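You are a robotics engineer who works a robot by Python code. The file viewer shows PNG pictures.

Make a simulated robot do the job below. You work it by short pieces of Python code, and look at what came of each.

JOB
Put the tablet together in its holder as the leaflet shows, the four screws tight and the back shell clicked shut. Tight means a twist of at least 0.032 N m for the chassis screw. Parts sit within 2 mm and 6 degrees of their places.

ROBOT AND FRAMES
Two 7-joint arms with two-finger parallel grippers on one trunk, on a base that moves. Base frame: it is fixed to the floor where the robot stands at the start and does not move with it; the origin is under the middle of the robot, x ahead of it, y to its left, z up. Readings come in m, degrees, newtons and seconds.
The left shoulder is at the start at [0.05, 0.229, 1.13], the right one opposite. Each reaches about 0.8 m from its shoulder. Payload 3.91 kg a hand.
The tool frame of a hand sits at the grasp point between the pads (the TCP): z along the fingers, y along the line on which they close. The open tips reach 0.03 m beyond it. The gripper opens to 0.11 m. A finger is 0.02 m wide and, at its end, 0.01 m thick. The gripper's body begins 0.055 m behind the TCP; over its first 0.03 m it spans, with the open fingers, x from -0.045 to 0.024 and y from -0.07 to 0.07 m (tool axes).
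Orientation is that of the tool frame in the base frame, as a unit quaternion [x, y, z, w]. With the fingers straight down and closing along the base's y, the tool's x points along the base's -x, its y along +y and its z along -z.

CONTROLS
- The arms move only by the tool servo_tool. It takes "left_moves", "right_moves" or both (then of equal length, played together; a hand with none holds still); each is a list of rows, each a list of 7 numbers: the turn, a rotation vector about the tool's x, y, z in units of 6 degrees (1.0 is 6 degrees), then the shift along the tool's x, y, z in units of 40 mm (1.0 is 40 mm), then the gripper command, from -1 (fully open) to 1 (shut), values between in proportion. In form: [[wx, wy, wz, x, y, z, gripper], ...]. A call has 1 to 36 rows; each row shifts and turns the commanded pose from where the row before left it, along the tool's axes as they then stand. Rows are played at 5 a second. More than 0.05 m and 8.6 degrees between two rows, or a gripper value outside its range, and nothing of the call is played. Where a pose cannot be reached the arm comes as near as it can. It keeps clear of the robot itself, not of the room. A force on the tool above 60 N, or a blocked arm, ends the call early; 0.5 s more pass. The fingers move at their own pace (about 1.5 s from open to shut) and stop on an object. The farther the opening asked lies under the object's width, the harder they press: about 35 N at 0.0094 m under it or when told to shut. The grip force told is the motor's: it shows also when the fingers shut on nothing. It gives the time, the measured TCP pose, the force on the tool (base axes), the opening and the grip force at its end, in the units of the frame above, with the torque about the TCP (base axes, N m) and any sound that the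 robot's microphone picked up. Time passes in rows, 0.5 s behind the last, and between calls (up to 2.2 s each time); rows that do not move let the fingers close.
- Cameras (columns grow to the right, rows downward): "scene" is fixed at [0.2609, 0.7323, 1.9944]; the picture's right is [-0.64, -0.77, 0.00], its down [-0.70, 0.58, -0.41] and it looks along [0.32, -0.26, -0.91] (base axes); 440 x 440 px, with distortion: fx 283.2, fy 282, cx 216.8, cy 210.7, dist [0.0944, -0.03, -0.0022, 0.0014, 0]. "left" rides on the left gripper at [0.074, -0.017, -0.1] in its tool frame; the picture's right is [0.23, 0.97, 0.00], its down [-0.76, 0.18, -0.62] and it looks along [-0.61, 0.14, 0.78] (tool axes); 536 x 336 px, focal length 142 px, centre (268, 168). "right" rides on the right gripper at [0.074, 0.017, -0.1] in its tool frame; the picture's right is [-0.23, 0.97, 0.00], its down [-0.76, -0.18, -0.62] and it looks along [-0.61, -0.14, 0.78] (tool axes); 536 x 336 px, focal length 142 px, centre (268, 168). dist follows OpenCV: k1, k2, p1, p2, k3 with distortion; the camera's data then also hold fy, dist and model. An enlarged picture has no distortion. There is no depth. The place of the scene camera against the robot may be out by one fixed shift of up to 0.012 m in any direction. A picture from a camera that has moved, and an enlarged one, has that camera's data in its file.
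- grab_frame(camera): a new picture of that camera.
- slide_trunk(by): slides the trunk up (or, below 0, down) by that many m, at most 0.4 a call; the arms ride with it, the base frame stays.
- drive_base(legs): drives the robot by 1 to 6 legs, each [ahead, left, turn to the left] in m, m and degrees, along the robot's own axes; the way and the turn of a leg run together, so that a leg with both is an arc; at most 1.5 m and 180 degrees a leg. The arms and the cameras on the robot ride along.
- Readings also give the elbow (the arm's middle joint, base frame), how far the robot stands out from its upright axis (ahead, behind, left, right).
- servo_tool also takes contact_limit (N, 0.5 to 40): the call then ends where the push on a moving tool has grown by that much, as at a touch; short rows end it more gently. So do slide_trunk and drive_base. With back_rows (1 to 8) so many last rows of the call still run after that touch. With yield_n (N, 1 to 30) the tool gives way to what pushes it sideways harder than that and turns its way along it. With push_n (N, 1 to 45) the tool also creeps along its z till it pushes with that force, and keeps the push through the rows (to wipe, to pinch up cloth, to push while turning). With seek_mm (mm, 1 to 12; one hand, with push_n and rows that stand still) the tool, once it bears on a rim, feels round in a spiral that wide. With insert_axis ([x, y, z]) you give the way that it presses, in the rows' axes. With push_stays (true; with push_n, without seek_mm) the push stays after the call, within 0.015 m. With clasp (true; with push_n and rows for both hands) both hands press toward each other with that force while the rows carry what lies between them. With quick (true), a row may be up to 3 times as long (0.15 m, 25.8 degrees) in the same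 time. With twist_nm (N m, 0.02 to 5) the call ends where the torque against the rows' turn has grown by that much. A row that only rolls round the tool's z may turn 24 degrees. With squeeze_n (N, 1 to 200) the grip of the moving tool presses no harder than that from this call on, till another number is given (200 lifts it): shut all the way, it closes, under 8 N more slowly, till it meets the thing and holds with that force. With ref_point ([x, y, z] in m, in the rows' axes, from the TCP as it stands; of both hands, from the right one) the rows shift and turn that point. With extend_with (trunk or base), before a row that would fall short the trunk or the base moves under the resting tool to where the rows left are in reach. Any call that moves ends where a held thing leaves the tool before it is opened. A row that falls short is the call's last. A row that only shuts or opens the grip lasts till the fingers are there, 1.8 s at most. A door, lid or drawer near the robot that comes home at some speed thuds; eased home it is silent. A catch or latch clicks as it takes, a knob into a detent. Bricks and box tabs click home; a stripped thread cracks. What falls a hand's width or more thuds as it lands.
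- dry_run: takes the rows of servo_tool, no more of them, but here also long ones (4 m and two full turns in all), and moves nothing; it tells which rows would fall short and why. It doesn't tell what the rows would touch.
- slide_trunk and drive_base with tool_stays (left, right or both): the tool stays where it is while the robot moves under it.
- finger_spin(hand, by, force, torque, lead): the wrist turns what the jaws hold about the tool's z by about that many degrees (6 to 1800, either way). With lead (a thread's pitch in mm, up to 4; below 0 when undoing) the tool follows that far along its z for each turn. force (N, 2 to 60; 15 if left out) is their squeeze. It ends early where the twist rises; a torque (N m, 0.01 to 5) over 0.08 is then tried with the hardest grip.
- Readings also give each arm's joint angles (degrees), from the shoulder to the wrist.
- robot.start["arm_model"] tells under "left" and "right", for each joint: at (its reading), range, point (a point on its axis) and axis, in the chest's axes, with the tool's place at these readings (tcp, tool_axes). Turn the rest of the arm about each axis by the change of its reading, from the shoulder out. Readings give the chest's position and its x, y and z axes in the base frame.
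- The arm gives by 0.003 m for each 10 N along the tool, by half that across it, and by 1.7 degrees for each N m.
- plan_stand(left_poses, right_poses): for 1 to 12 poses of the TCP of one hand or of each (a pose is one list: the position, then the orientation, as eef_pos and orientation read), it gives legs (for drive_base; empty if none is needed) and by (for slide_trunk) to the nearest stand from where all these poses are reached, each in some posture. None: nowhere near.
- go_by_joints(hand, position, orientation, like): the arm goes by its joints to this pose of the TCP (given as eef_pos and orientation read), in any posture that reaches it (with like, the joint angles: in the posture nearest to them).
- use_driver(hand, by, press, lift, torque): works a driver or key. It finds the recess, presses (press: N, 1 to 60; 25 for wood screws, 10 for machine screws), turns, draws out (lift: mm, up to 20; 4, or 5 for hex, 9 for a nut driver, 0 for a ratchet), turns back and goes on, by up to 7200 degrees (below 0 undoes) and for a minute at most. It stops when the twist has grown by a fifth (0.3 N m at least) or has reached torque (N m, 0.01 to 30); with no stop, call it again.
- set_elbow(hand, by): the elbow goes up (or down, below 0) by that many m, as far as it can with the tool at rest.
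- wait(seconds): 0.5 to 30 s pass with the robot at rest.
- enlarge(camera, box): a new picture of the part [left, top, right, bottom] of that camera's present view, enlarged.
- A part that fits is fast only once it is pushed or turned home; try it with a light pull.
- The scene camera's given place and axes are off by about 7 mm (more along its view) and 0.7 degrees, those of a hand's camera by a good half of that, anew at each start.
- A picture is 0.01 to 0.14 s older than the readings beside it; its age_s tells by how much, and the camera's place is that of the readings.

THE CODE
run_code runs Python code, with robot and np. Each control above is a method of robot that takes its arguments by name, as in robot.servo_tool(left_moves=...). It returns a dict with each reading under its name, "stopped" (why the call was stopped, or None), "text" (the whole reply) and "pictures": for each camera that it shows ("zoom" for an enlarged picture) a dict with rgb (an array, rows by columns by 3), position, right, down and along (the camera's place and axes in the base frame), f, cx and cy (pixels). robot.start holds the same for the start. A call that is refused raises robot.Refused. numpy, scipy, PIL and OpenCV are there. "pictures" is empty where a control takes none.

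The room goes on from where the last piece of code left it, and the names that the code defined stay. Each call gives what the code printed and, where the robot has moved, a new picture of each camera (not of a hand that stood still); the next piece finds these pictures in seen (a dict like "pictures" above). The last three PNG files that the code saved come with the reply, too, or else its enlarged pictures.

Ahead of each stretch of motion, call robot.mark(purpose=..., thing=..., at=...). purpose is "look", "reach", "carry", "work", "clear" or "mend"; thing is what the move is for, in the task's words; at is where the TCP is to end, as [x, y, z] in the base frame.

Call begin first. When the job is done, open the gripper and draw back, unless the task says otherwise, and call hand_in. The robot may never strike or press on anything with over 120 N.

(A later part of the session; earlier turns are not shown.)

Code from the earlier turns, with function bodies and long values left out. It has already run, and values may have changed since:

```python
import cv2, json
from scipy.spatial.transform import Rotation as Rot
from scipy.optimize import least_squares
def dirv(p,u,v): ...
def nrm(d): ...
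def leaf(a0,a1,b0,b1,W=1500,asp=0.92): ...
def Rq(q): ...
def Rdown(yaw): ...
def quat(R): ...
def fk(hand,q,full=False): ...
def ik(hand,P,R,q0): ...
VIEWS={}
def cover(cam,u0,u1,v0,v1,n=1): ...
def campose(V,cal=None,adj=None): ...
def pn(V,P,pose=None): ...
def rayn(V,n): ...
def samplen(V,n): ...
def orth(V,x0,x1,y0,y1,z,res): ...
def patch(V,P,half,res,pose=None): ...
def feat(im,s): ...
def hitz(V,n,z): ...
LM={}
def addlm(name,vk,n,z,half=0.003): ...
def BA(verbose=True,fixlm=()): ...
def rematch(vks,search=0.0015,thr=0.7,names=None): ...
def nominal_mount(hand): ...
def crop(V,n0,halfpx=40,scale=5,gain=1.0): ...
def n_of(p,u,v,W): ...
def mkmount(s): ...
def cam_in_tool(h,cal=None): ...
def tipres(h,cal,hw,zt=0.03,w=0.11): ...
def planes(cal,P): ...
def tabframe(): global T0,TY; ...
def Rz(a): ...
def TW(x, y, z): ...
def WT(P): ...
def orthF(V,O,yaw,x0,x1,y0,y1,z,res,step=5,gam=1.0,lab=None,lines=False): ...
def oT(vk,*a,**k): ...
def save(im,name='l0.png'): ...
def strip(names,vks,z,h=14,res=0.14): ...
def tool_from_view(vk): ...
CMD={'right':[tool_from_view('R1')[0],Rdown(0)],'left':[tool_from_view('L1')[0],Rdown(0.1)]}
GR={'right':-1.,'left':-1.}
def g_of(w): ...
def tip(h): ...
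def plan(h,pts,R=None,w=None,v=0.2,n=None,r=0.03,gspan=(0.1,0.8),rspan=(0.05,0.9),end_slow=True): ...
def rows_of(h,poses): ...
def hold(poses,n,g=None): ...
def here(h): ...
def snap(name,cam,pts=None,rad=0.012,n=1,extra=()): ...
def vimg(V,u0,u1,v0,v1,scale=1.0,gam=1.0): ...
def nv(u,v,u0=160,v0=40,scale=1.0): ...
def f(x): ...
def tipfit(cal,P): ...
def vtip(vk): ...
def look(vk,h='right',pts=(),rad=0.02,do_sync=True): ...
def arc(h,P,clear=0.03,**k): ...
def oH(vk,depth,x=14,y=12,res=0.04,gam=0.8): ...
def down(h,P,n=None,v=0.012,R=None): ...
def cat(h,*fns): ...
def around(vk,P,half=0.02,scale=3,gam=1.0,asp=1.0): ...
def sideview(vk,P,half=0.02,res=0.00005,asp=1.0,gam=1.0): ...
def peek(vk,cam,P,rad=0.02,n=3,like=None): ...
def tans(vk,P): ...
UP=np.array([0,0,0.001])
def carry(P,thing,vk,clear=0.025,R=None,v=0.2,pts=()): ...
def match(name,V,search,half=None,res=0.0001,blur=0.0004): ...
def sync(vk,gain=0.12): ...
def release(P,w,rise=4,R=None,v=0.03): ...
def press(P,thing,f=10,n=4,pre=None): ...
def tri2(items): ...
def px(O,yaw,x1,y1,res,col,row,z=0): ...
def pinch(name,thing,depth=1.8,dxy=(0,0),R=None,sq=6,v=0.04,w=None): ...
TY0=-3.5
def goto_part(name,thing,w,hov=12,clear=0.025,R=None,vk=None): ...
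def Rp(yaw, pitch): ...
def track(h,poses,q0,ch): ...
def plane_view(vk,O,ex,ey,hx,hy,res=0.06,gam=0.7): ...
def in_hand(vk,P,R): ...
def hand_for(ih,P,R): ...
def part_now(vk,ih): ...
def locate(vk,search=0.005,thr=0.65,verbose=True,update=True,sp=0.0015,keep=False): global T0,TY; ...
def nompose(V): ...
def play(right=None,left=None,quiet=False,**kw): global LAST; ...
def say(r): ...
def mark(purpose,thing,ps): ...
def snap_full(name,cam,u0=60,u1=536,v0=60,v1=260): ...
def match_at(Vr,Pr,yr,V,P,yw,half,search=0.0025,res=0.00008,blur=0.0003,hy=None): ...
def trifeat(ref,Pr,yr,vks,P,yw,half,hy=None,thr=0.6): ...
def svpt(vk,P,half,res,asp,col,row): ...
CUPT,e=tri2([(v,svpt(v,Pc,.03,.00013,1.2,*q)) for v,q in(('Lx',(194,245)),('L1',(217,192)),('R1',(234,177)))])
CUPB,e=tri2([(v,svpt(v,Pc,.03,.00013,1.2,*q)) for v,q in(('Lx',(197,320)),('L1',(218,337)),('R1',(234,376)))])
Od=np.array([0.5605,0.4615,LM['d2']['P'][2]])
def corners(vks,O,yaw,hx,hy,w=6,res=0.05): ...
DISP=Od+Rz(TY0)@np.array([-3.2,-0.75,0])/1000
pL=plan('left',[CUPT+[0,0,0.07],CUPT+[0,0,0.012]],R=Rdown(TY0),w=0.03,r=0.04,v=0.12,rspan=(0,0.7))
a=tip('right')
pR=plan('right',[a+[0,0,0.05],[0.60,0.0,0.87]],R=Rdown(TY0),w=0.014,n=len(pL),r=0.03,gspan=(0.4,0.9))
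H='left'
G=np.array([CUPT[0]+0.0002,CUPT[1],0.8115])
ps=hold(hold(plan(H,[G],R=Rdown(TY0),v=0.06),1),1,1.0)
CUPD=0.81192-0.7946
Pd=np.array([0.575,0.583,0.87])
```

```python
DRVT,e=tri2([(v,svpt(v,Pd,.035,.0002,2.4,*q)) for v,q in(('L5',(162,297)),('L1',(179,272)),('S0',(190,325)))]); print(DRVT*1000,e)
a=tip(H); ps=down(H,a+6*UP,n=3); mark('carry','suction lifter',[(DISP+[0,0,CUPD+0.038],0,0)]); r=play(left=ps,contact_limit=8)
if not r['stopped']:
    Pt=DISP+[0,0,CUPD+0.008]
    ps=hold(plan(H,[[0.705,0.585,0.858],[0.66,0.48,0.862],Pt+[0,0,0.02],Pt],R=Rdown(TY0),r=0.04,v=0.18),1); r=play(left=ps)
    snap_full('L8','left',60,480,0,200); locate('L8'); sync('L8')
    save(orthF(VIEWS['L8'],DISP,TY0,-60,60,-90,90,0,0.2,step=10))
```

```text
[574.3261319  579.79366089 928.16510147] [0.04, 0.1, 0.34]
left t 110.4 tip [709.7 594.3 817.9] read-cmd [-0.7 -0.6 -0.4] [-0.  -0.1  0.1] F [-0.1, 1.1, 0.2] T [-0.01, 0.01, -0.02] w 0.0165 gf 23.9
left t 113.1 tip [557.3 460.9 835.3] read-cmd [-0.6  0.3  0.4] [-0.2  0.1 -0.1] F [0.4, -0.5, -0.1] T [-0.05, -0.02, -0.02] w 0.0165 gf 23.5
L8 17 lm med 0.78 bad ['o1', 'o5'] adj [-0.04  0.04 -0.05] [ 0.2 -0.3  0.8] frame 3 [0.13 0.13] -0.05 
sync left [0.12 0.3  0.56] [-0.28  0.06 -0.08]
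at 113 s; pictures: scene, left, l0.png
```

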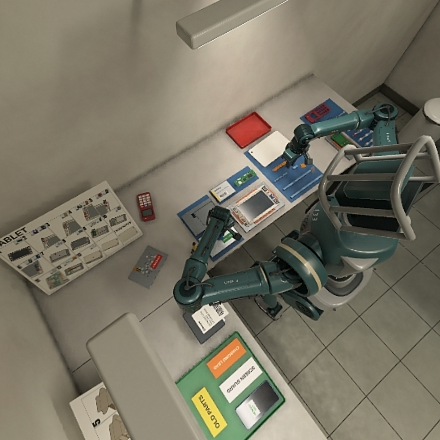

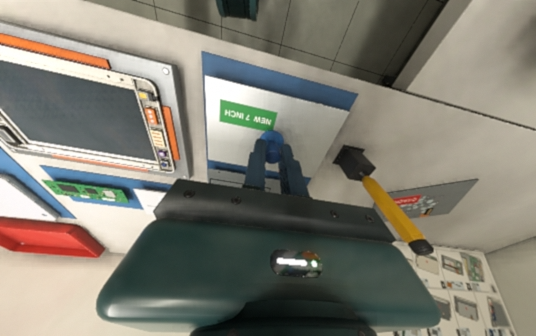

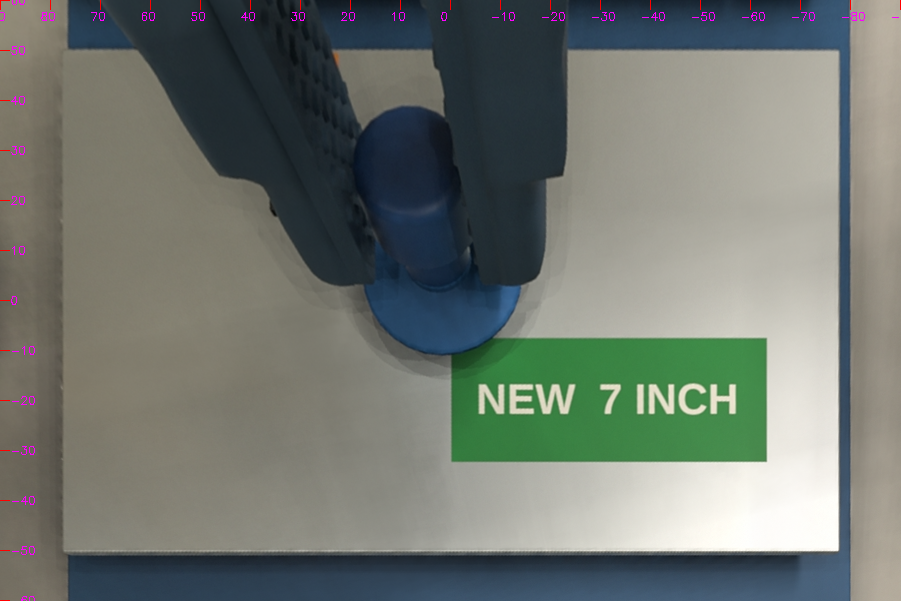

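```python
Pt=DISP+[0,0,CUPD]
ps=cat(H,lambda:plan(H,[Pt+0.5*UP],R=Rdown(TY0),v=0.03),lambda:hold(down(H,Pt-2.4*UP,n=2),3))
mark('work','suction lifter on the display',ps); r=play(left=ps)
ps=hold(plan(H,[Pt+8*UP],v=0.03),3); r=play(left=ps)
for k in('d1','d2','d3','d4'): LM[k]['gone']=True
snap_full('L9','left',60,480,0,200); locate('L9'); sync('L9')
save(orthF(VIEWS['L9'],DISP+8*UP,TY0,-60,60,-90,90,0,0.2,step=10))
```

```text
left t 114.8 tip [557.3 460.9 824.9] read-cmd [ 0.1 -1.1  0.9] [-0.2  0.1 -0.1] F [-0.7, 0.8, 5.6] T [0.05, 0.03, 0.02] w 0.0165 gf 23.5
left t 116.1 tip [557.3 460.9 835.3] read-cmd [-0.8 -0.9 -1.2] [-0.2  0.1 -0.1] F [-0.3, 1.1, -0.1] T [0.01, 0.0, 0.0] w 0.0165 gf 23.1
L9 13 lm med 0.66 bad ['o1', 'o5'] adj [-0.    0.03 -0.03] [-0.5 -0.1  0.5] frame 3 [0.14 0.03] -0.05 
sync left [ 0.39 -0.64 -0.82] [-0.27  0.05 -0.06]
at 116 s; pictures: scene, l0.png
```

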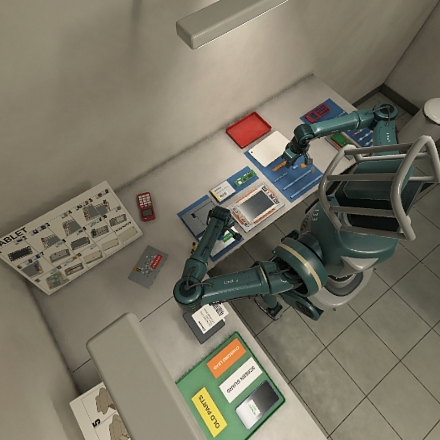

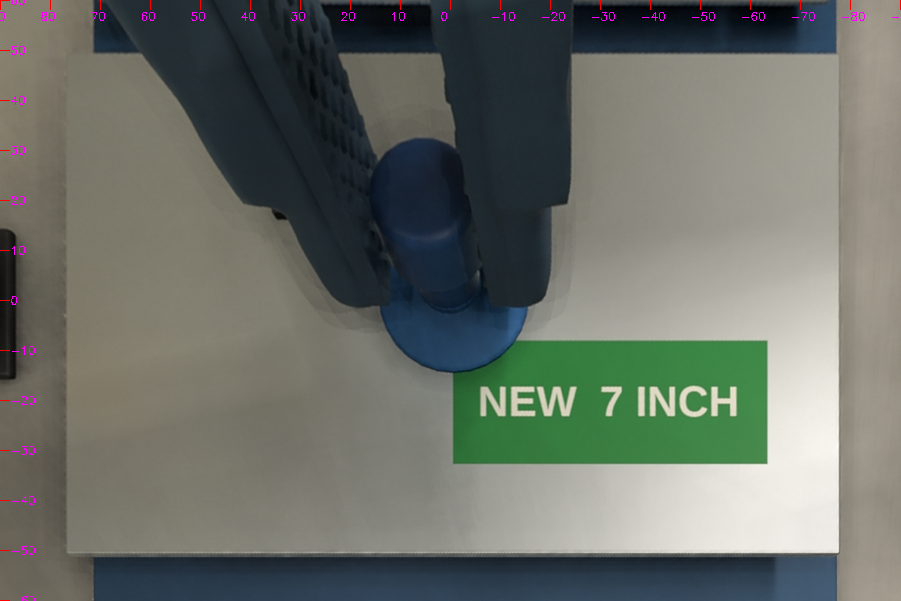

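```python
def oTv(vk,*a,**k):
    T=VIEWS[vk].get('T',(T0,TY)); return orthF(VIEWS[vk],T[0],T[1],*a,lab=vk,**k)
snap_full('R38b','right',300,536,0,170)['adj']=VIEWS['R38']['adj']; locate('R38b',keep=True,update=False)
rows=[]
for v in('R35','R38b','L5','L9'):
    rows.append(np.hstack([oTv(v,sx*51-6,sx*51+6,1.9+sy*78-6,1.9+sy*78+6,0,0.04,step=2,gam=1.3) for sx,sy in((1,1),(1,-1),(-1,1),(-1,-1))])); print(v,[tans(v,TW(sx*51,sy*78,0)) for sx,sy in((1,1),(1,-1),(-1,1),(-1,-1))])
save(np.vstack(rows))
```

```text
R38b 13 lm med 1.43 bad ['o7', 'p3'] adj [-0.11  0.1  -0.03] [-1.2  1.2  1. ] frame 3 [0.15 0.2 ] -0.05 
R35 [array([0.24, 0.92]), array([ 0.24, -0.04]), array([-0.39,  0.92]), array([-0.39, -0.04])]
R38b [array([0.41, 1.5 ]), array([0.41, 0.69]), array([-0.11,  1.5 ]), array([-0.11,  0.69])]
L5 [array([ 0.06, -1.1 ]), array([ 0.06, -1.64]), array([-0.3, -1.1]), array([-0.3 , -1.64])]
L9 [array([ 0.96, -0.8 ]), array([ 0.96, -1.77]), array([ 0.32, -0.8 ]), array([ 0.32, -1.77])]
at 116 s; pictures: l0.png
```

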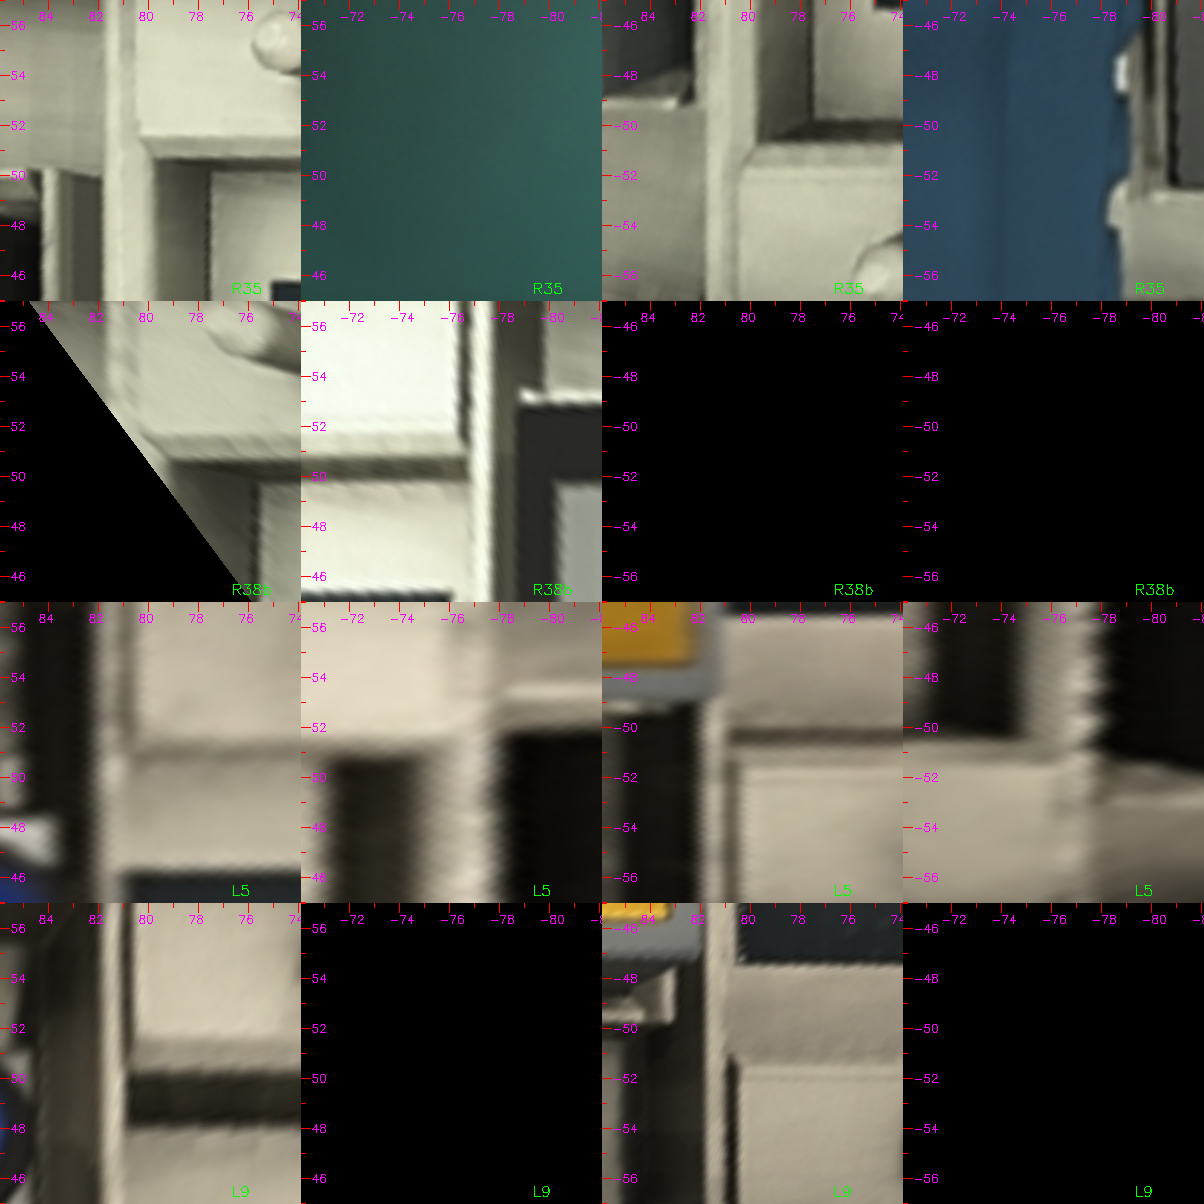

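```python
def edge_pts(V,P,R,segs,rng=1.5,res=0.04,step=4,ln=2.0,pol=None):
    """segs: (x0,y0,x1,y1,z) in body mm; returns (segment index, image point)"""
    out=[]
    for si,(x0,y0,x1,y1,z) in enumerate(segs):
        a=np.array([x0,y0,z],float);b=np.array([x1,y1,z],float);L=np.linalg.norm(b-a);t=(b-a)/L;n=np.array([t[1],-t[0],0])
        for s in np.linspace(ln/2,L-ln/2,max(int(L/step),2)):
            k=np.arange(-rng,rng+1e-6,res); l=np.linspace(-ln/2,ln/2,12)
            Q=a+t*(s+l[:,None,None])+n*k[None,:,None]; im,m=samplen(V,pn(V,P+Q@R.T/1000))
            if not m.all(): continue
            pr=cv2.GaussianBlur(np.log(im.mean(0)+20)[None],(0,0),0.12/res)[0]; g=np.linalg.norm(np.gradient(pr,axis=0),axis=1); i=g[3:-3].argmax()+3
            if g[i]/res<0.15: continue
            d=(g[i-1]-g[i+1])/(2*(g[i-1]-2*g[i]+g[i+1])+1e-12)
            out.append((si,pn(V,P+R@(a+t*s+n*(k[i]+np.clip(d,-1,1)*res))/1000)))
    return out
def bpatch(V,P,R,q,h,res):
    k=np.arange(-int(round(h/res)),int(round(h/res))+1)*res; X,Y=np.meshgrid(q[0]-k,q[1]-k,indexing='ij')
    return samplen(V,pn(V,P+np.stack([X,Y,np.full_like(X,q[2])],-1)@R.T/1000))
def pt_obs(V,P,R,body,search=2.5,res=0.1,thr=0.7):
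    out=[]; k=int(round(search/res))
    for i,q in enumerate(body['pts']):
        h=body.get('h',3)
        if i not in body.setdefault('T',{}): body['T'][i]=feat(bpatch(VIEWS[body['ref']],*body['pose'],q,h,res)[0],0.3/res)
        I,m=bpatch(V,P,R,q,h+k*res,res)
        if m[k:-k,k:-k].mean()<0.99: continue
        s=cv2.matchTemplate(feat(I,0.3/res),body['T'][i],cv2.TM_CCOEFF_NORMED); a,b=np.unravel_index(s.argmax(),s.shape)
        if s[a,b]<thr or a in(0,2*k) or b in(0,2*k): continue
        da=(s[a-1,b]-s[a+1,b])/(2*(s[a-1,b]-2*s[a,b]+s[a+1,b])); db=(s[a,b-1]-s[a,b+1])/(2*(s[a,b-1]-2*s[a,b]+s[a,b+1]))
        out.append((i,pn(V,P+R@(np.array(q)-[(a+da-k)*res,(b+db-k)*res,0])/1000)))
    return out
def fit_body(body,vks,P,R,edges=True,search=2.5,sp=0.002,sr=1.0,verbose=True):
    P0,R0=P.copy(),R.copy(); x=np.zeros(6)
    for it in range(2):
        ob=[(VIEWS[v],pt_obs(VIEWS[v],P,R,body,search if it==0 else 1.0),edge_pts(VIEWS[v],P,R,body['segs'],1.5 if it==0 else 0.6) if edges and (it or not body['pts']) and body.get('segs') else []) for v in vks]
        def f(x,raw=False):
            Rr=Rot.from_rotvec(x[:3]).as_matrix()@R0; Pp=P0+x[3:]; out=[]
            for V,po,eo in ob:
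                F=1700 if V['cam']=='scene' else 850; cp=campose(V)
                if po: out.append(((pn(V,Pp+np.array([body['pts'][i] for i,n in po])@Rr.T/1000,cp)-np.array([n for i,n in po]))*F/0.4).ravel())
                if eo:
                    S=np.array([body['segs'][i] for i,n in eo],float); A=pn(V,Pp+S[:,[0,1,4]]@Rr.T/1000,cp); B=pn(V,Pp+S[:,[2,3,4]]@Rr.T/1000,cp); N=np.array([n for i,n in eo])
                    t=(B-A)/np.linalg.norm(B-A,axis=1,keepdims=True); out.append((t[:,0]*(N-A)[:,1]-t[:,1]*(N-A)[:,0])*F/0.8)
            e=np.concatenate(out) if out else np.zeros(0)
            if raw: return e
            return np.r_[np.sign(e)*np.sqrt(4*np.log1p(e*e/4)),x[:3]/np.radians(sr),x[3:]/sp]
        s=least_squares(f,x,x_scale=1e-3); x=s.x; R=Rot.from_rotvec(x[:3]).as_matrix()@R0; P=P0+x[3:]
    sd=np.sqrt(np.diag(np.linalg.inv(s.jac.T@s.jac)))
    if verbose: print('fit',[(len(a),len(b)) for V,a,b in ob],'med',np.median(np.abs(f(x,True))).round(2),'moved',(x[3:]*1000).round(2),np.degrees(x[:3]).round(2),'sd',(sd[3:]*1000).round(2),np.degrees(sd[:3]).round(2))
    return P,R
def tabpose(P,R): return WT(P).round(2),np.degrees(Rot.from_matrix(Rz(TY).T@R).as_rotvec()).round(2)
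BD=dict(ref='L8',pose=(DISP+Rz(TY0)@np.array([0.05,-0.15,0])/1000,Rz(TY0)),pts=[(-7.6,-63.2,0),(-32.3,-63.2,0),(-32.3,-0.2,0),(-20,-12,0),(-20,-32,0),(-20,-52,0)],h=4,
  segs=[(50.15,77,50.15,66,0),(50.15,-30,50.15,-77,0),(49,77.55,-49,77.55,0),(49,-77.55,-49,-77.55,0)])
fit_body(BD,['L8'],*BD['pose'])
Pq,Rq_=fit_body(BD,['L9'],BD['pose'][0]+7.3*UP,BD['pose'][1]); IH=in_hand('L9',Pq,Rq_); print(IH[0]*1000)
Pt,Rt=hand_for(IH,TW(0,2,11),Rz(TY))
ps=hold(arc(H,Pt,R=Rt,clear=0.016,v=0.14),1); mark('carry','display (step 7)',ps); r=play(left=ps)
snap_full('L10','left',60,480,0,200); locate('L10'); sync('L10')
Pq,Rq_=fit_body(BD,['L10'],*part_now('L10',IH),edges=False); print(tabpose(Pq,Rq_),tabpose(*part_now('L10',IH)))
save(oT('L10',-70,70,-110,110,0,0.2,step=10))
```

```text
fit [(6, 61)] med 0.24 moved [-0.03 -0.01  0.15] [ 0.06 -0.01 -0.02] sd [0.04 0.03 0.05] [0.06 0.07 0.04]
fit [(6, 57)] med 0.14 moved [-0.24 -0.25  0.09] [ 0.09 -0.04  0.03] sd [0.04 0.03 0.05] [0.06 0.07 0.04]
[ 0.60024718  0.28199122 17.10855499]
left t 119.4 tip [569.4 234.2 839.2] read-cmd [-0.6 -0.6  0.1] [ 0.1  0.  -0. ] F [0.3, 1.1, -0.5] T [0.01, -0.02, 0.0] w 0.0165 gf 24.2
L10 21 lm med 0.86 bad ['mL4', 'o8'] adj [-0.02 -0.04 -0.09] [-0.5 -0.5 -0.6] frame 2 [-0.15 -0.01] -0.07 
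sync left [-0.59  0.31  0.65] [-0.01 -0.1  -0.04]
fit [(6, 0)] med 0.03 moved [-0.04 -0.    0.15] [-0.05  0.03 -0.03] sd [0.14 0.06 0.52] [0.48 0.49 0.16]
(array([-0.62,  2.27, 11.8 ]), array([-0.05, -0.08, -0.07])) (array([-0.58,  2.27, 11.65]), array([-0.  , -0.1 , -0.04]))
at 120 s; pictures: scene, left, l0.png
```

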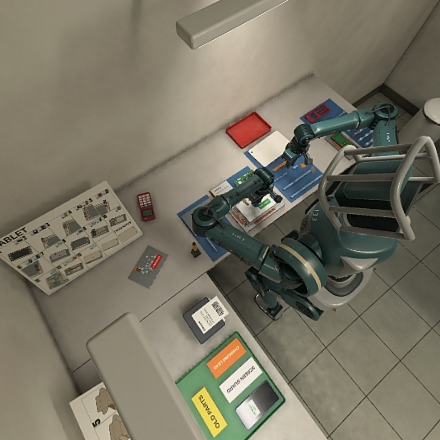

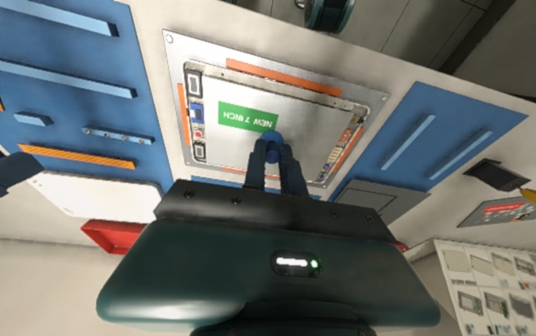

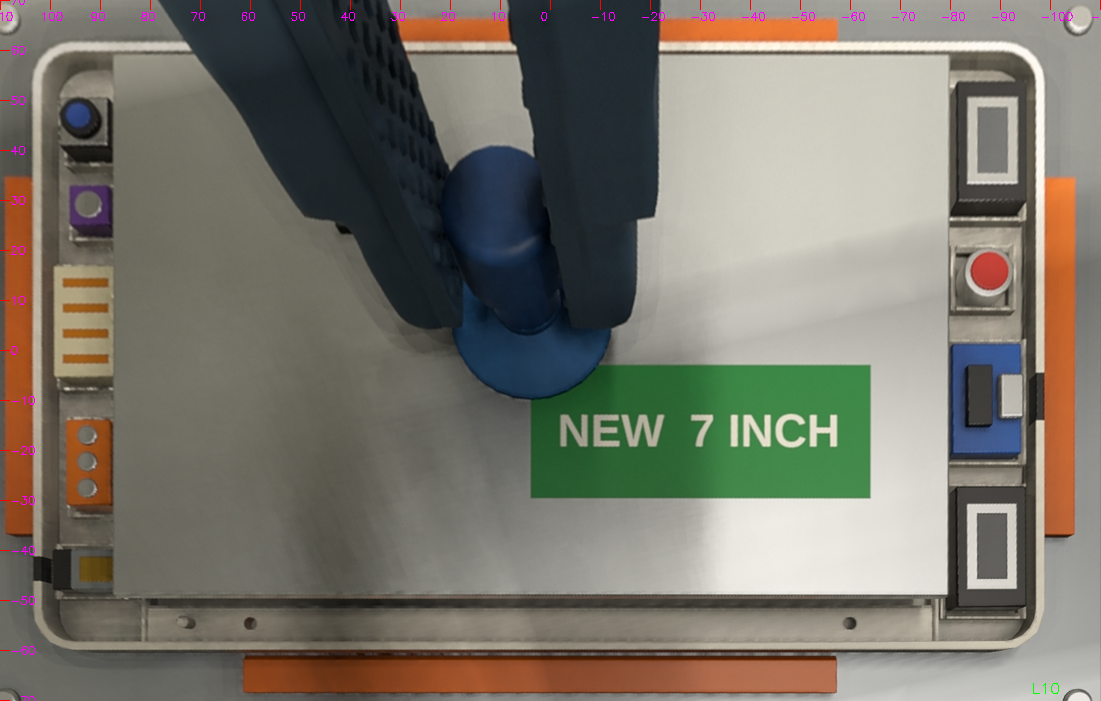

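```python
Pt,Rt=hand_for(IH,TW(-0.2,2.05,0.1),Rz(TY))
ps=hold(plan(H,[Pt+5*UP,Pt],R=Rt,v=0.015,r=0.004),3); mark('carry','display (step 7)',ps); r=play(left=ps)
snap_full('L11','left',60,480,0,200); locate('L11'); sync('L11')
Pq,Rq_=fit_body(BD,['L11'],*part_now('L11',IH),edges=False); print(tabpose(Pq,Rq_))
def quad(vk,hx,hy,z,cy=2,w=7,res=0.05,**k): return np.hstack([oTv(vk,sx*hx-w,sx*hx+w,cy+sy*hy-w,cy+sy*hy+w,z,res,step=2,**k) for sx,sy in((1,1),(1,-1),(-1,1),(-1,-1))])
save(quad('L11',51,78,0))
```

```text
left t 121.4 tip [569.2 234.2 828.3] read-cmd [ 0.3 -0.4  0.3] [ 0.1  0.  -0. ] F [1.4, -0.8, -0.3] T [0.02, -0.01, 0.06] w 0.0165 gf 23.7
L11 20 lm med 0.79 bad ['o4', 'o8'] adj [-0.02 -0.08 -0.05] [-0.3 -0.4 -0.5] frame 3 [-0.07  0.08] -0.01 
sync left [-0.05  0.12  0.23] [ 0.01 -0.06 -0.04]
fit [(6, 0)] med 0.03 moved [-0.04 -0.    0.14] [-0.05  0.03 -0.01] sd [0.14 0.06 0.52] [0.48 0.49 0.16]
(array([-0.28,  2.17,  0.47]), array([-0.04, -0.04, -0.05]))
at 121 s; pictures: scene, left, l0.png
```

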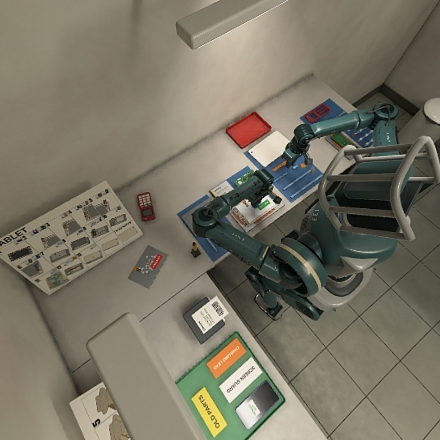

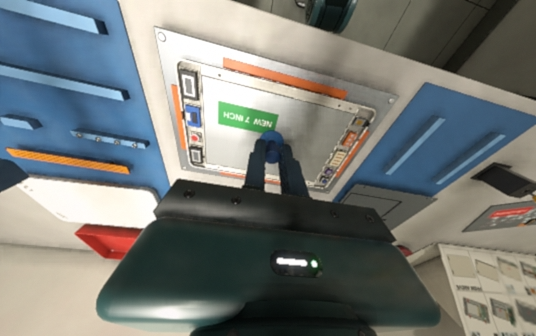

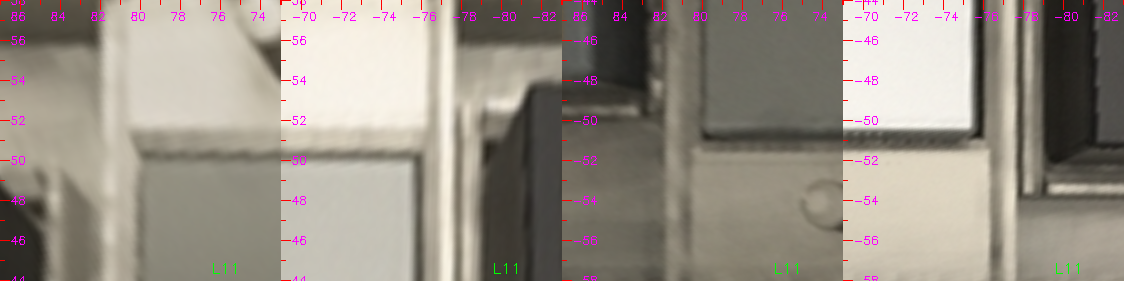

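```python
a=tip(H); ps=hold(down(H,a-3.8*UP,n=3),3); mark('work','display (step 7)',ps); r=play(left=ps)
keepc=[CMD[H][0].copy(),CMD[H][1].copy()]
snap_full('L12','left',60,480,0,200); locate('L12'); print('tip',WT(vtip('L12')[0]))
Pq,Rq_=fit_body(BD,['L12'],*part_now('L12',IH),edges=False); print(tabpose(Pq,Rq_))
save(quad('L12',51,78,0))
```

```text
left t 122.7 tip [569.1 234.3 824.7] read-cmd [ 0.4 -0.6  3.4] [ 0.1 -0.1  0. ] F [-0.4, 1.8, 7.4] T [0.06, 0.04, -0.01] w 0.0165 gf 22.9
L12 20 lm med 0.63 bad ['o4', 'o8'] adj [-0.01 -0.08 -0.04] [-0.4 -0.4 -0.6] frame 3 [-0.04  0.05] -0.01 
tip [ 0.46434146  1.86835532 16.98286931]
fit [(6, 0)] med 0.03 moved [-0.04  0.01  0.17] [-0.01  0.08 -0.04] sd [0.14 0.06 0.52] [0.48 0.49 0.16]
(array([-0.16,  2.06,  0.04]), array([ 0.02, -0.04, -0.07]))
at 123 s; pictures: scene, l0.png
```

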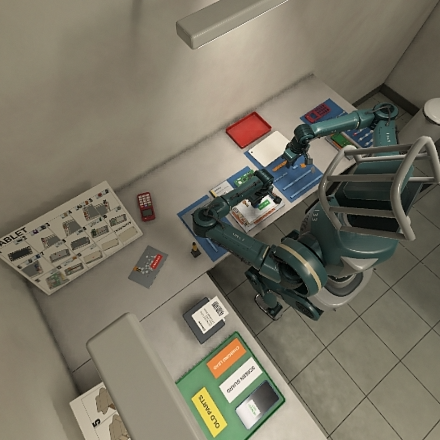

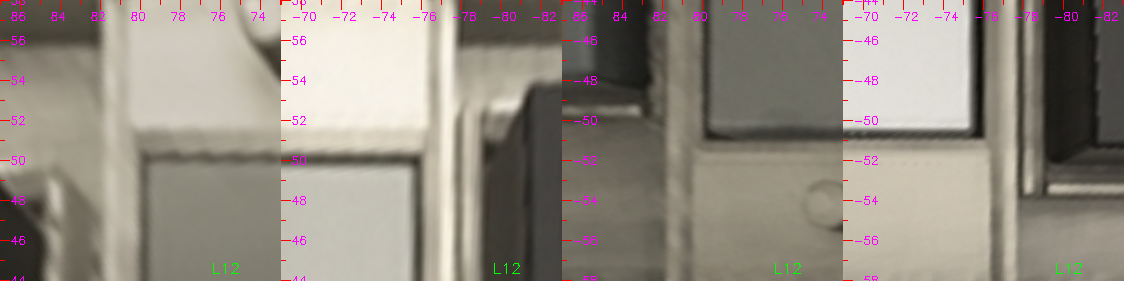

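```python
def tilt(h,piv,axis,ang,n):
    P,R=CMD[h]; out=[]
    for k in range(1,n+1):
        Q=Rot.from_rotvec(np.array(axis)*np.radians(ang)*k/n).as_matrix(); out.append((piv+Q@(P-piv),Q@R,GR[h]))
    return out
ex=Rz(TY)[:,0]; ey=Rz(TY)[:,1]
piv=tip(H)-17.1*UP+ey*0.0147
ps=hold(tilt(H,piv,ex,-6,5),2); mark('clear','suction lifter off the display',ps); r=play(left=ps,twist_nm=0.4)
snap_full('L13','left',60,480,0,200); locate('L13'); P_,R_=vtip('L13'); print('tip',WT(P_),np.degrees(Rot.from_matrix(R_@Rdown(TY).T).as_rotvec()))
Pq,Rq_=fit_body(BD,['L13'],TW(-.1,2,0),Rz(TY),edges=False,sr=3); print(tabpose(Pq,Rq_))
peek('Rx','right',TW(0,2,10),0.03,like='R38'); save(np.hstack([sideview('Rx',TW(0,2,10),0.025,0.0001),cv2.resize(around('L13',TW(0,2,10),0.025,2),(500,500))]))
```

```text
left t 124.2 tip [569.3 236.2 826.2] read-cmd [-0.3 -0.1  3.3] [-0.1 -0.1  0. ] F [-1.3, 0.9, 6.7] T [0.16, 0.06, -0.05] w 0.0165 gf 23.2
L13 21 lm med 0.52 bad ['o4', 'o8'] adj [ 0.01 -0.05 -0.09] [-0.7 -0.3  0.1] frame 3 [-0.02  0.06] -0.03 
tip [ 0.65031628  3.70802145 18.47693575] [-6.50652756  0.27936994 -0.10991362]
fit [(6, 0)] med 0.05 moved [ 0.12 -0.02  0.12] [ 0.06 -0.05 -0.04] sd [0.19 0.1  0.68] [0.54 0.51 0.17]
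(array([0.02, 1.99, 0.12]), array([ 0.06, -0.04, -0.04]))
at 124 s; pictures: scene, left, l0.png
```

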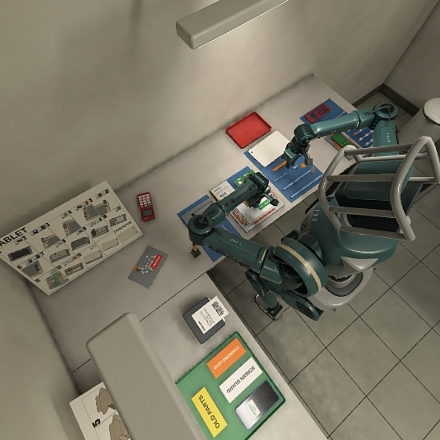

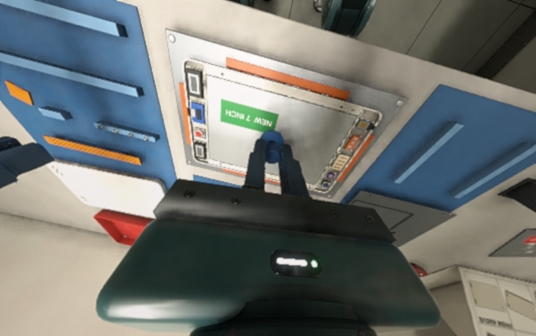

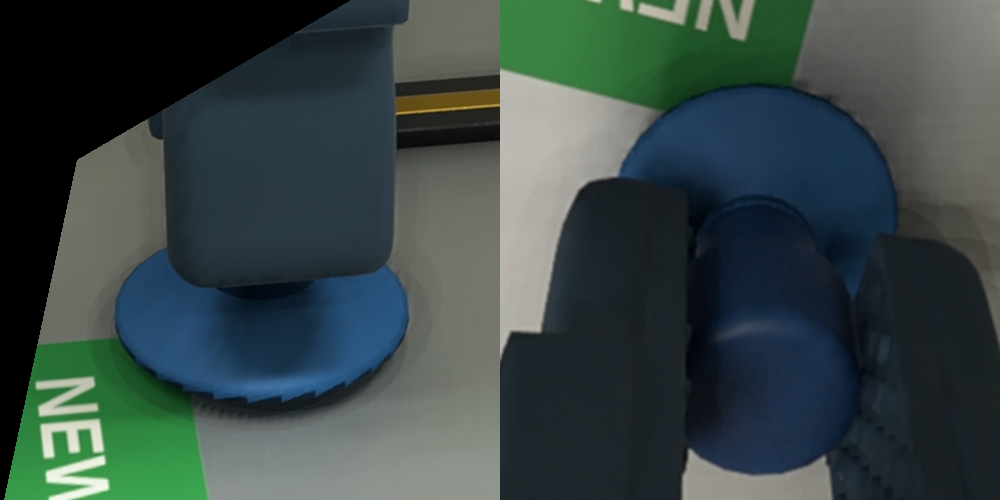

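```python
a=tip(H); ps=hold(plan(H,[a+11*UP],v=0.03),1); r=play(left=ps)
snap_full('L14','left',60,480,0,200); locate('L14'); sync('L14')
Pq,Rq_=fit_body(BD,['L14'],TW(-.1,2,0),Rz(TY),edges=False,sr=3,search=6,sp=0.006); print(tabpose(Pq,Rq_))
peek('Rx','right',TW(0,2,10),0.03,like='R38'); save(np.hstack([sideview('Rx',TW(0,2,10),0.025,0.0001),cv2.resize(around('L14',TW(0,2,10),0.025,2),(500,500))]))
```

```text
left t 125.2 tip [569.3 236.2 837.2] read-cmd [-0.2 -1.2 -2. ] [-0.2 -0.   0. ] F [0.1, 0.5, -1.5] T [-0.01, -0.01, 0.02] w 0.0165 gf 23.3
L14 20 lm med 0.73 bad ['o4', 'o8'] adj [-0.14 -0.03 -0.08] [-1.7  0.2 -1. ] frame 2 [-0.17  0.06] -0.02 
sync left [ 0.19 -0.03 -0.53] [-0.32 -0.16 -0.03]
fit [(6, 0)] med 0.08 moved [0.05 0.11 8.3 ] [-4.77  0.15 -0.07] sd [0.17 0.12 0.65] [0.58 0.55 0.19]
(array([-0.06,  2.12,  8.3 ]), array([-4.77, -0.14, -0.07]))
at 125 s; pictures: scene, left, l0.png
```

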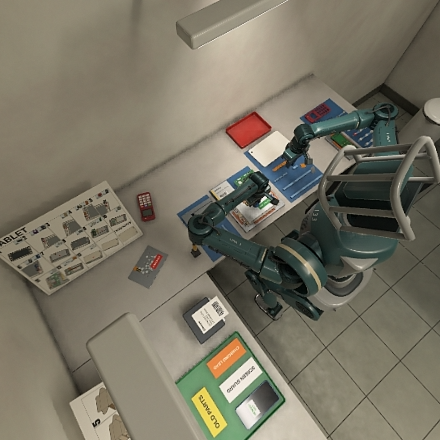

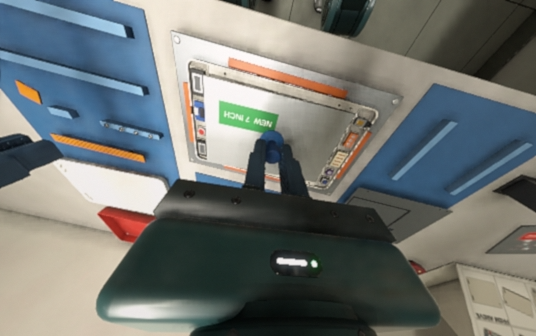

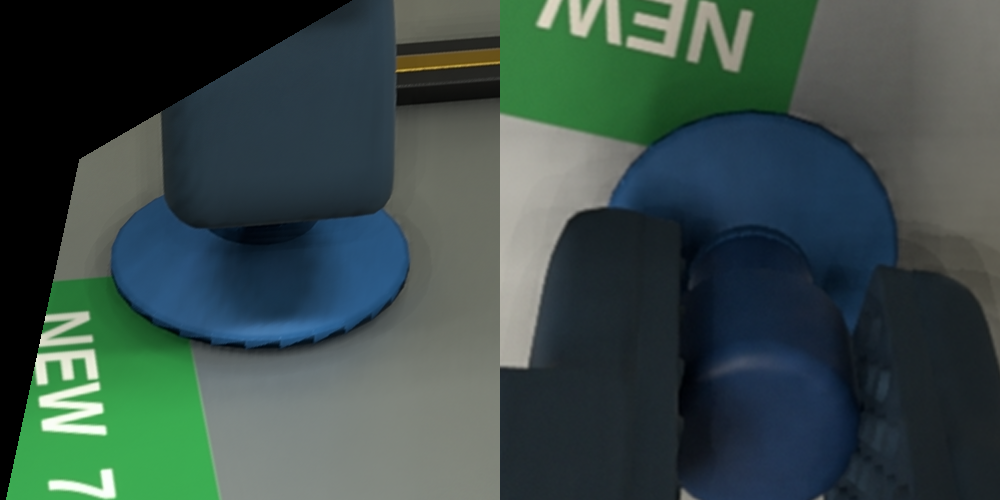

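```python
a=tip(H); ps=hold(plan(H,[a-10.2*UP],v=0.02),3); mark('mend','display (step 7)',ps); r=play(left=ps)
snap_full('L15','left',60,480,0,200); locate('L15'); P_,R_=vtip('L15')
Pq,Rq_=fit_body(BD,['L15'],TW(-.1,2,0),Rz(TY),edges=False,sr=3); print(tabpose(Pq,Rq_))
save(quad('L15',51,78,0))
```

```text
left t 126.8 tip [569.4 236.2 826.5] read-cmd [-0.5 -0.8  2.1] [-0.  -0.1  0. ] F [-1.4, 0.8, 7.4] T [0.14, 0.07, 0.03] w 0.0165 gf 23.5
L15 21 lm med 0.6 bad ['o4', 'o8'] adj [-0.06 -0.   -0.11] [-0.5  0.3 -0.8] frame 3 [-0.02  0.06] -0.03 
fit [(6, 0)] med 0.04 moved [0.36 0.06 0.12] [ 0.07 -0.05 -0.03] sd [0.19 0.1  0.68] [0.53 0.5  0.17]
(array([0.26, 2.08, 0.12]), array([ 0.07, -0.04, -0.03]))
at 127 s; pictures: scene, left, l0.png
```

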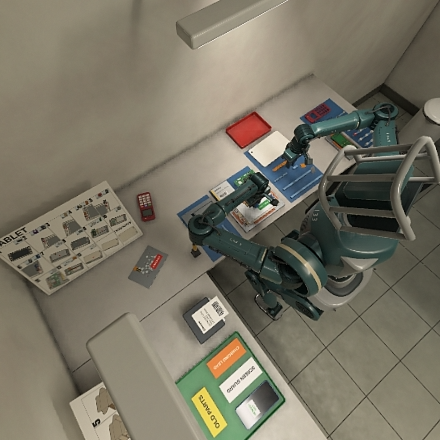

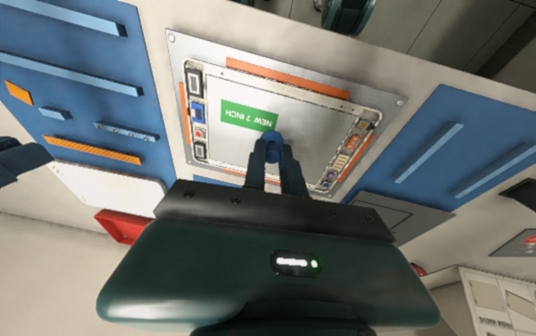

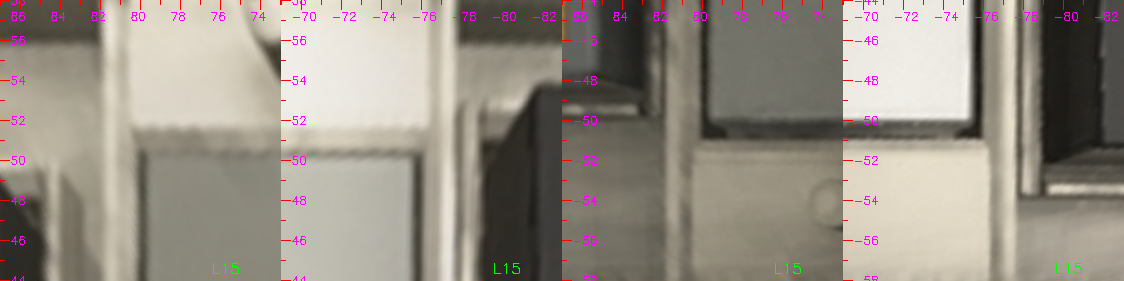

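```python
R_=CMD[H][1]; piv=tip(H)+R_[:,2]*0.0171+R_[:,1]*0.0147
ps=hold(tilt(H,piv,ex,-16,8),2); mark('clear','suction lifter off the display',ps); r=play(left=ps,twist_nm=0.4)
snap_full('L16','left',60,480,0,220); locate('L16'); P_,R_=vtip('L16'); print('tip',WT(P_),np.degrees(Rot.from_matrix(R_@Rdown(TY).T).as_rotvec()))
Pq,Rq_=fit_body(BD,['L16'],TW(.1,2,0),Rz(TY),edges=False,sr=3); print(tabpose(Pq,Rq_))
peek('Rx','right',TW(0,2,10),0.04,like='R38'); save(np.hstack([sideview('Rx',TW(0,2,10),0.025,0.0001),cv2.resize(around('L16',TW(0,2,10),0.025,2),(500,500))]))
```

```text
left t 128.9 tip [569.8 241.8 829.2] read-cmd [ 0.2 -0.8  2.7] [-0.1 -0.1 -0.1] F [0.7, 0.0, 5.4] T [0.01, -0.02, -0.04] w 0.0165 gf 23.7
L16 23 lm med 0.43 bad ['o4'] adj [-0.06  0.04 -0.12] [-0.  -1.5 -0.5] frame 3 [0.05 0.1 ] -0.06 
tip [ 0.98466317  9.77803322 20.99247999] [-22.42449994   1.21946679  -0.26408027]
fit [(6, 0)] med 0.11 moved [0.25 0.24 0.12] [ 0.05 -0.   -0.06] sd [0.23 0.27 0.76] [0.41 0.41 0.12]
(array([0.34, 2.25, 0.12]), array([ 0.05,  0.  , -0.06]))
at 129 s; pictures: scene, left, l0.png
```

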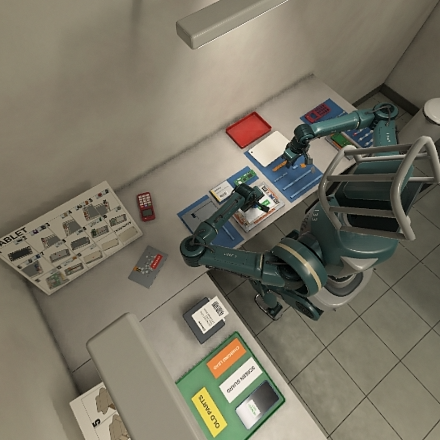

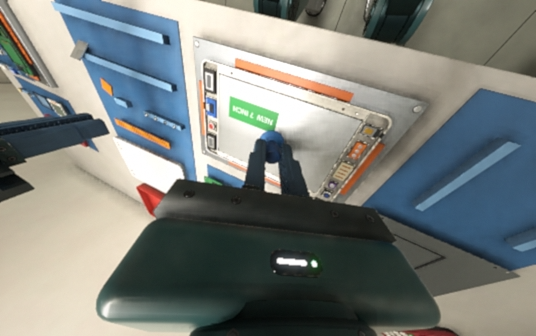

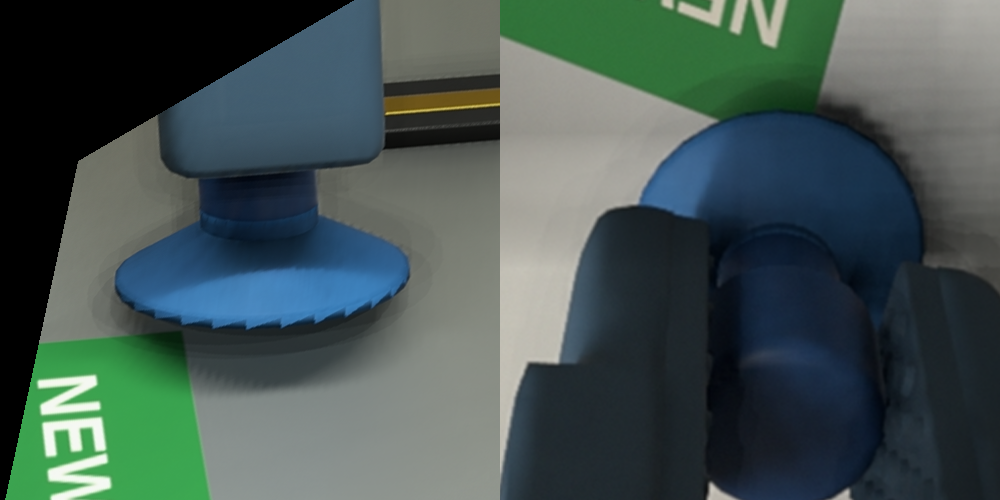

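```python
a=tip(H); ps=hold(plan(H,[a+6*UP],v=0.02),1); r=play(left=ps)
snap_full('L17','left',60,480,0,220); locate('L17'); sync('L17')
Pq,Rq_=fit_body(BD,['L17'],TW(.3,2.2,0),Rz(TY),edges=False,sr=3,search=4,sp=0.004); print(tabpose(Pq,Rq_))
# chassis geometry, from stored views
Oc=np.mean([LM[k]['P'] for k in('c2','c3','c5','c6')],0); a_=LM['c2']['P']-LM['c3']['P']+LM['c5']['P']-LM['c6']['P']; b_=LM['c2']['P']-LM['c5']['P']+LM['c3']['P']-LM['c6']['P']
YC=np.degrees((np.arctan2(-a_[0],a_[1])+np.arctan2(b_[1],b_[0]))/2); print(Oc,YC)
for k in('c1','c2','c3','c4','c5','c6'): print(k,((LM[k]['P']-Oc)@Rz(YC)*1000).round(2))
save(orthF(VIEWS['L5'],Oc,YC,-64,64,-84,88,0,0.16,step=10))
```

```text
left t 129.8 tip [569.8 241.8 835.2] read-cmd [-2.1 -1.4 -1.2] [ 0.1 -0.  -0. ] F [-0.5, 0.3, -0.2] T [0.01, 0.01, 0.01] w 0.0165 gf 23.6
L17 23 lm med 0.43 bad ['o4'] adj [ 0.05 -0.01 -0.07] [-0.2 -0.4 -0.1] frame 3 [0.03 0.1 ] -0.06 
sync left [-0.48  0.72  0.36] [ 0.12 -0.01 -0.11]
fit [(6, 0)] med 0.09 moved [-0.48  0.38  0.16] [ 0.04 -0.01 -0.  ] sd [0.24 0.29 0.84] [0.46 0.43 0.13]
(array([-0.2 ,  2.55,  0.16]), array([ 0.04, -0.01, -0.  ]))
[0.68420194 0.44981476 0.80737099] -3.608107480776845
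c1 [5.452e+01 7.210e+01 3.000e-02]
c2 [5.468e+01 6.024e+01 5.000e-02]
c3 [ 5.457e+01 -6.014e+01  2.000e-02]
c4 [-5.469e+01  7.235e+01  6.000e-02]
c5 [-54.57  60.03   0.  ]
c6 [-54.68 -60.13  -0.08]
at 130 s; pictures: scene, left, l0.png
```

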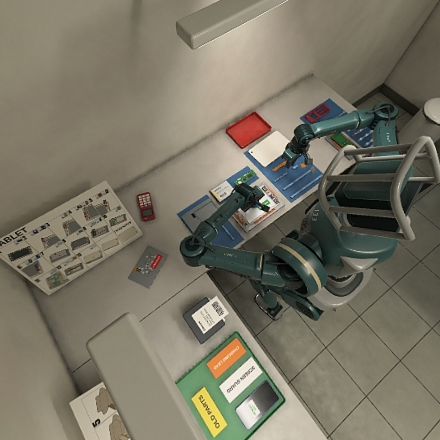

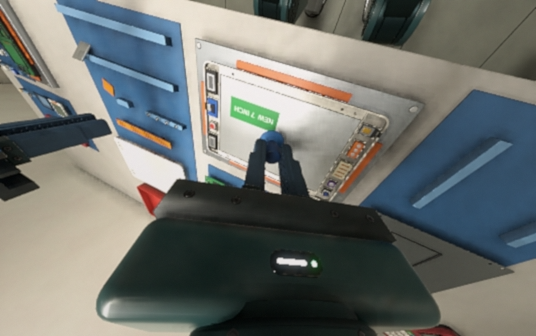

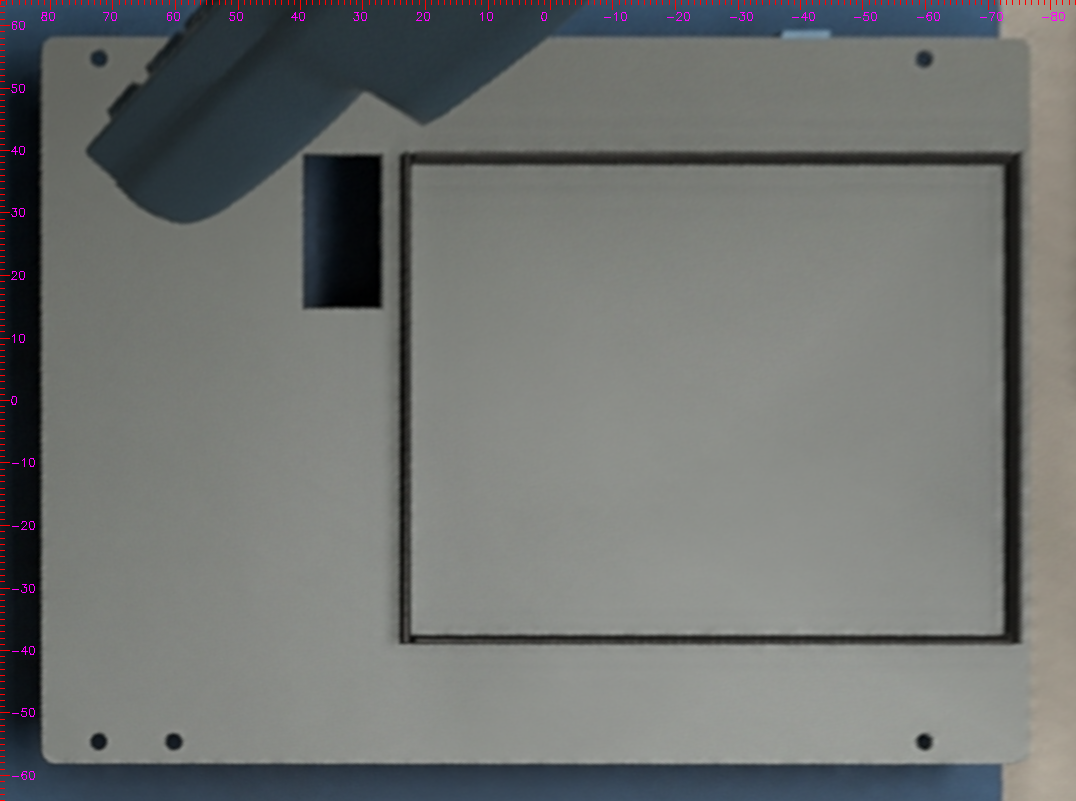

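```python
for k in('sFL','sFR','sNL','sNR'): LM[k]['gone']=True
Pt=Oc+Rz(YC)@np.array([0.5,1.0,0])/1000+[0,0,0.0171]
ps=hold(arc(H,Pt+8*UP,R=Rdown(YC),clear=0.018,v=0.18,rspan=(0.08,0.8)),1); mark('reach','chassis plate (step 8)',ps); r=play(left=ps)
snap_full('L18','left',60,480,0,200); locate('L18'); sync('L18')
save(orthF(VIEWS['L18'],Oc,YC,-64,64,-84,88,0,0.16,step=10))
```

```text
left t 132.4 tip [684.8 450.8 832.5] read-cmd [ 0.1  0.7 -0.7] [-0.2  0.2 -0.2] F [0.0, 0.4, 0.2] T [-0.02, 0.03, -0.05] w 0.0165 gf 23.6
L18 12 lm med 0.45 bad ['mM3'] adj [ 0.02  0.09 -0.08] [ 0.5 -0.8 -0.7] frame 1 [0.1  0.15] 0.01 
sync left [ 0.13  0.03 -0.86] [-0.15  0.07 -0.15]
at 132 s; pictures: scene, left, l0.png
```

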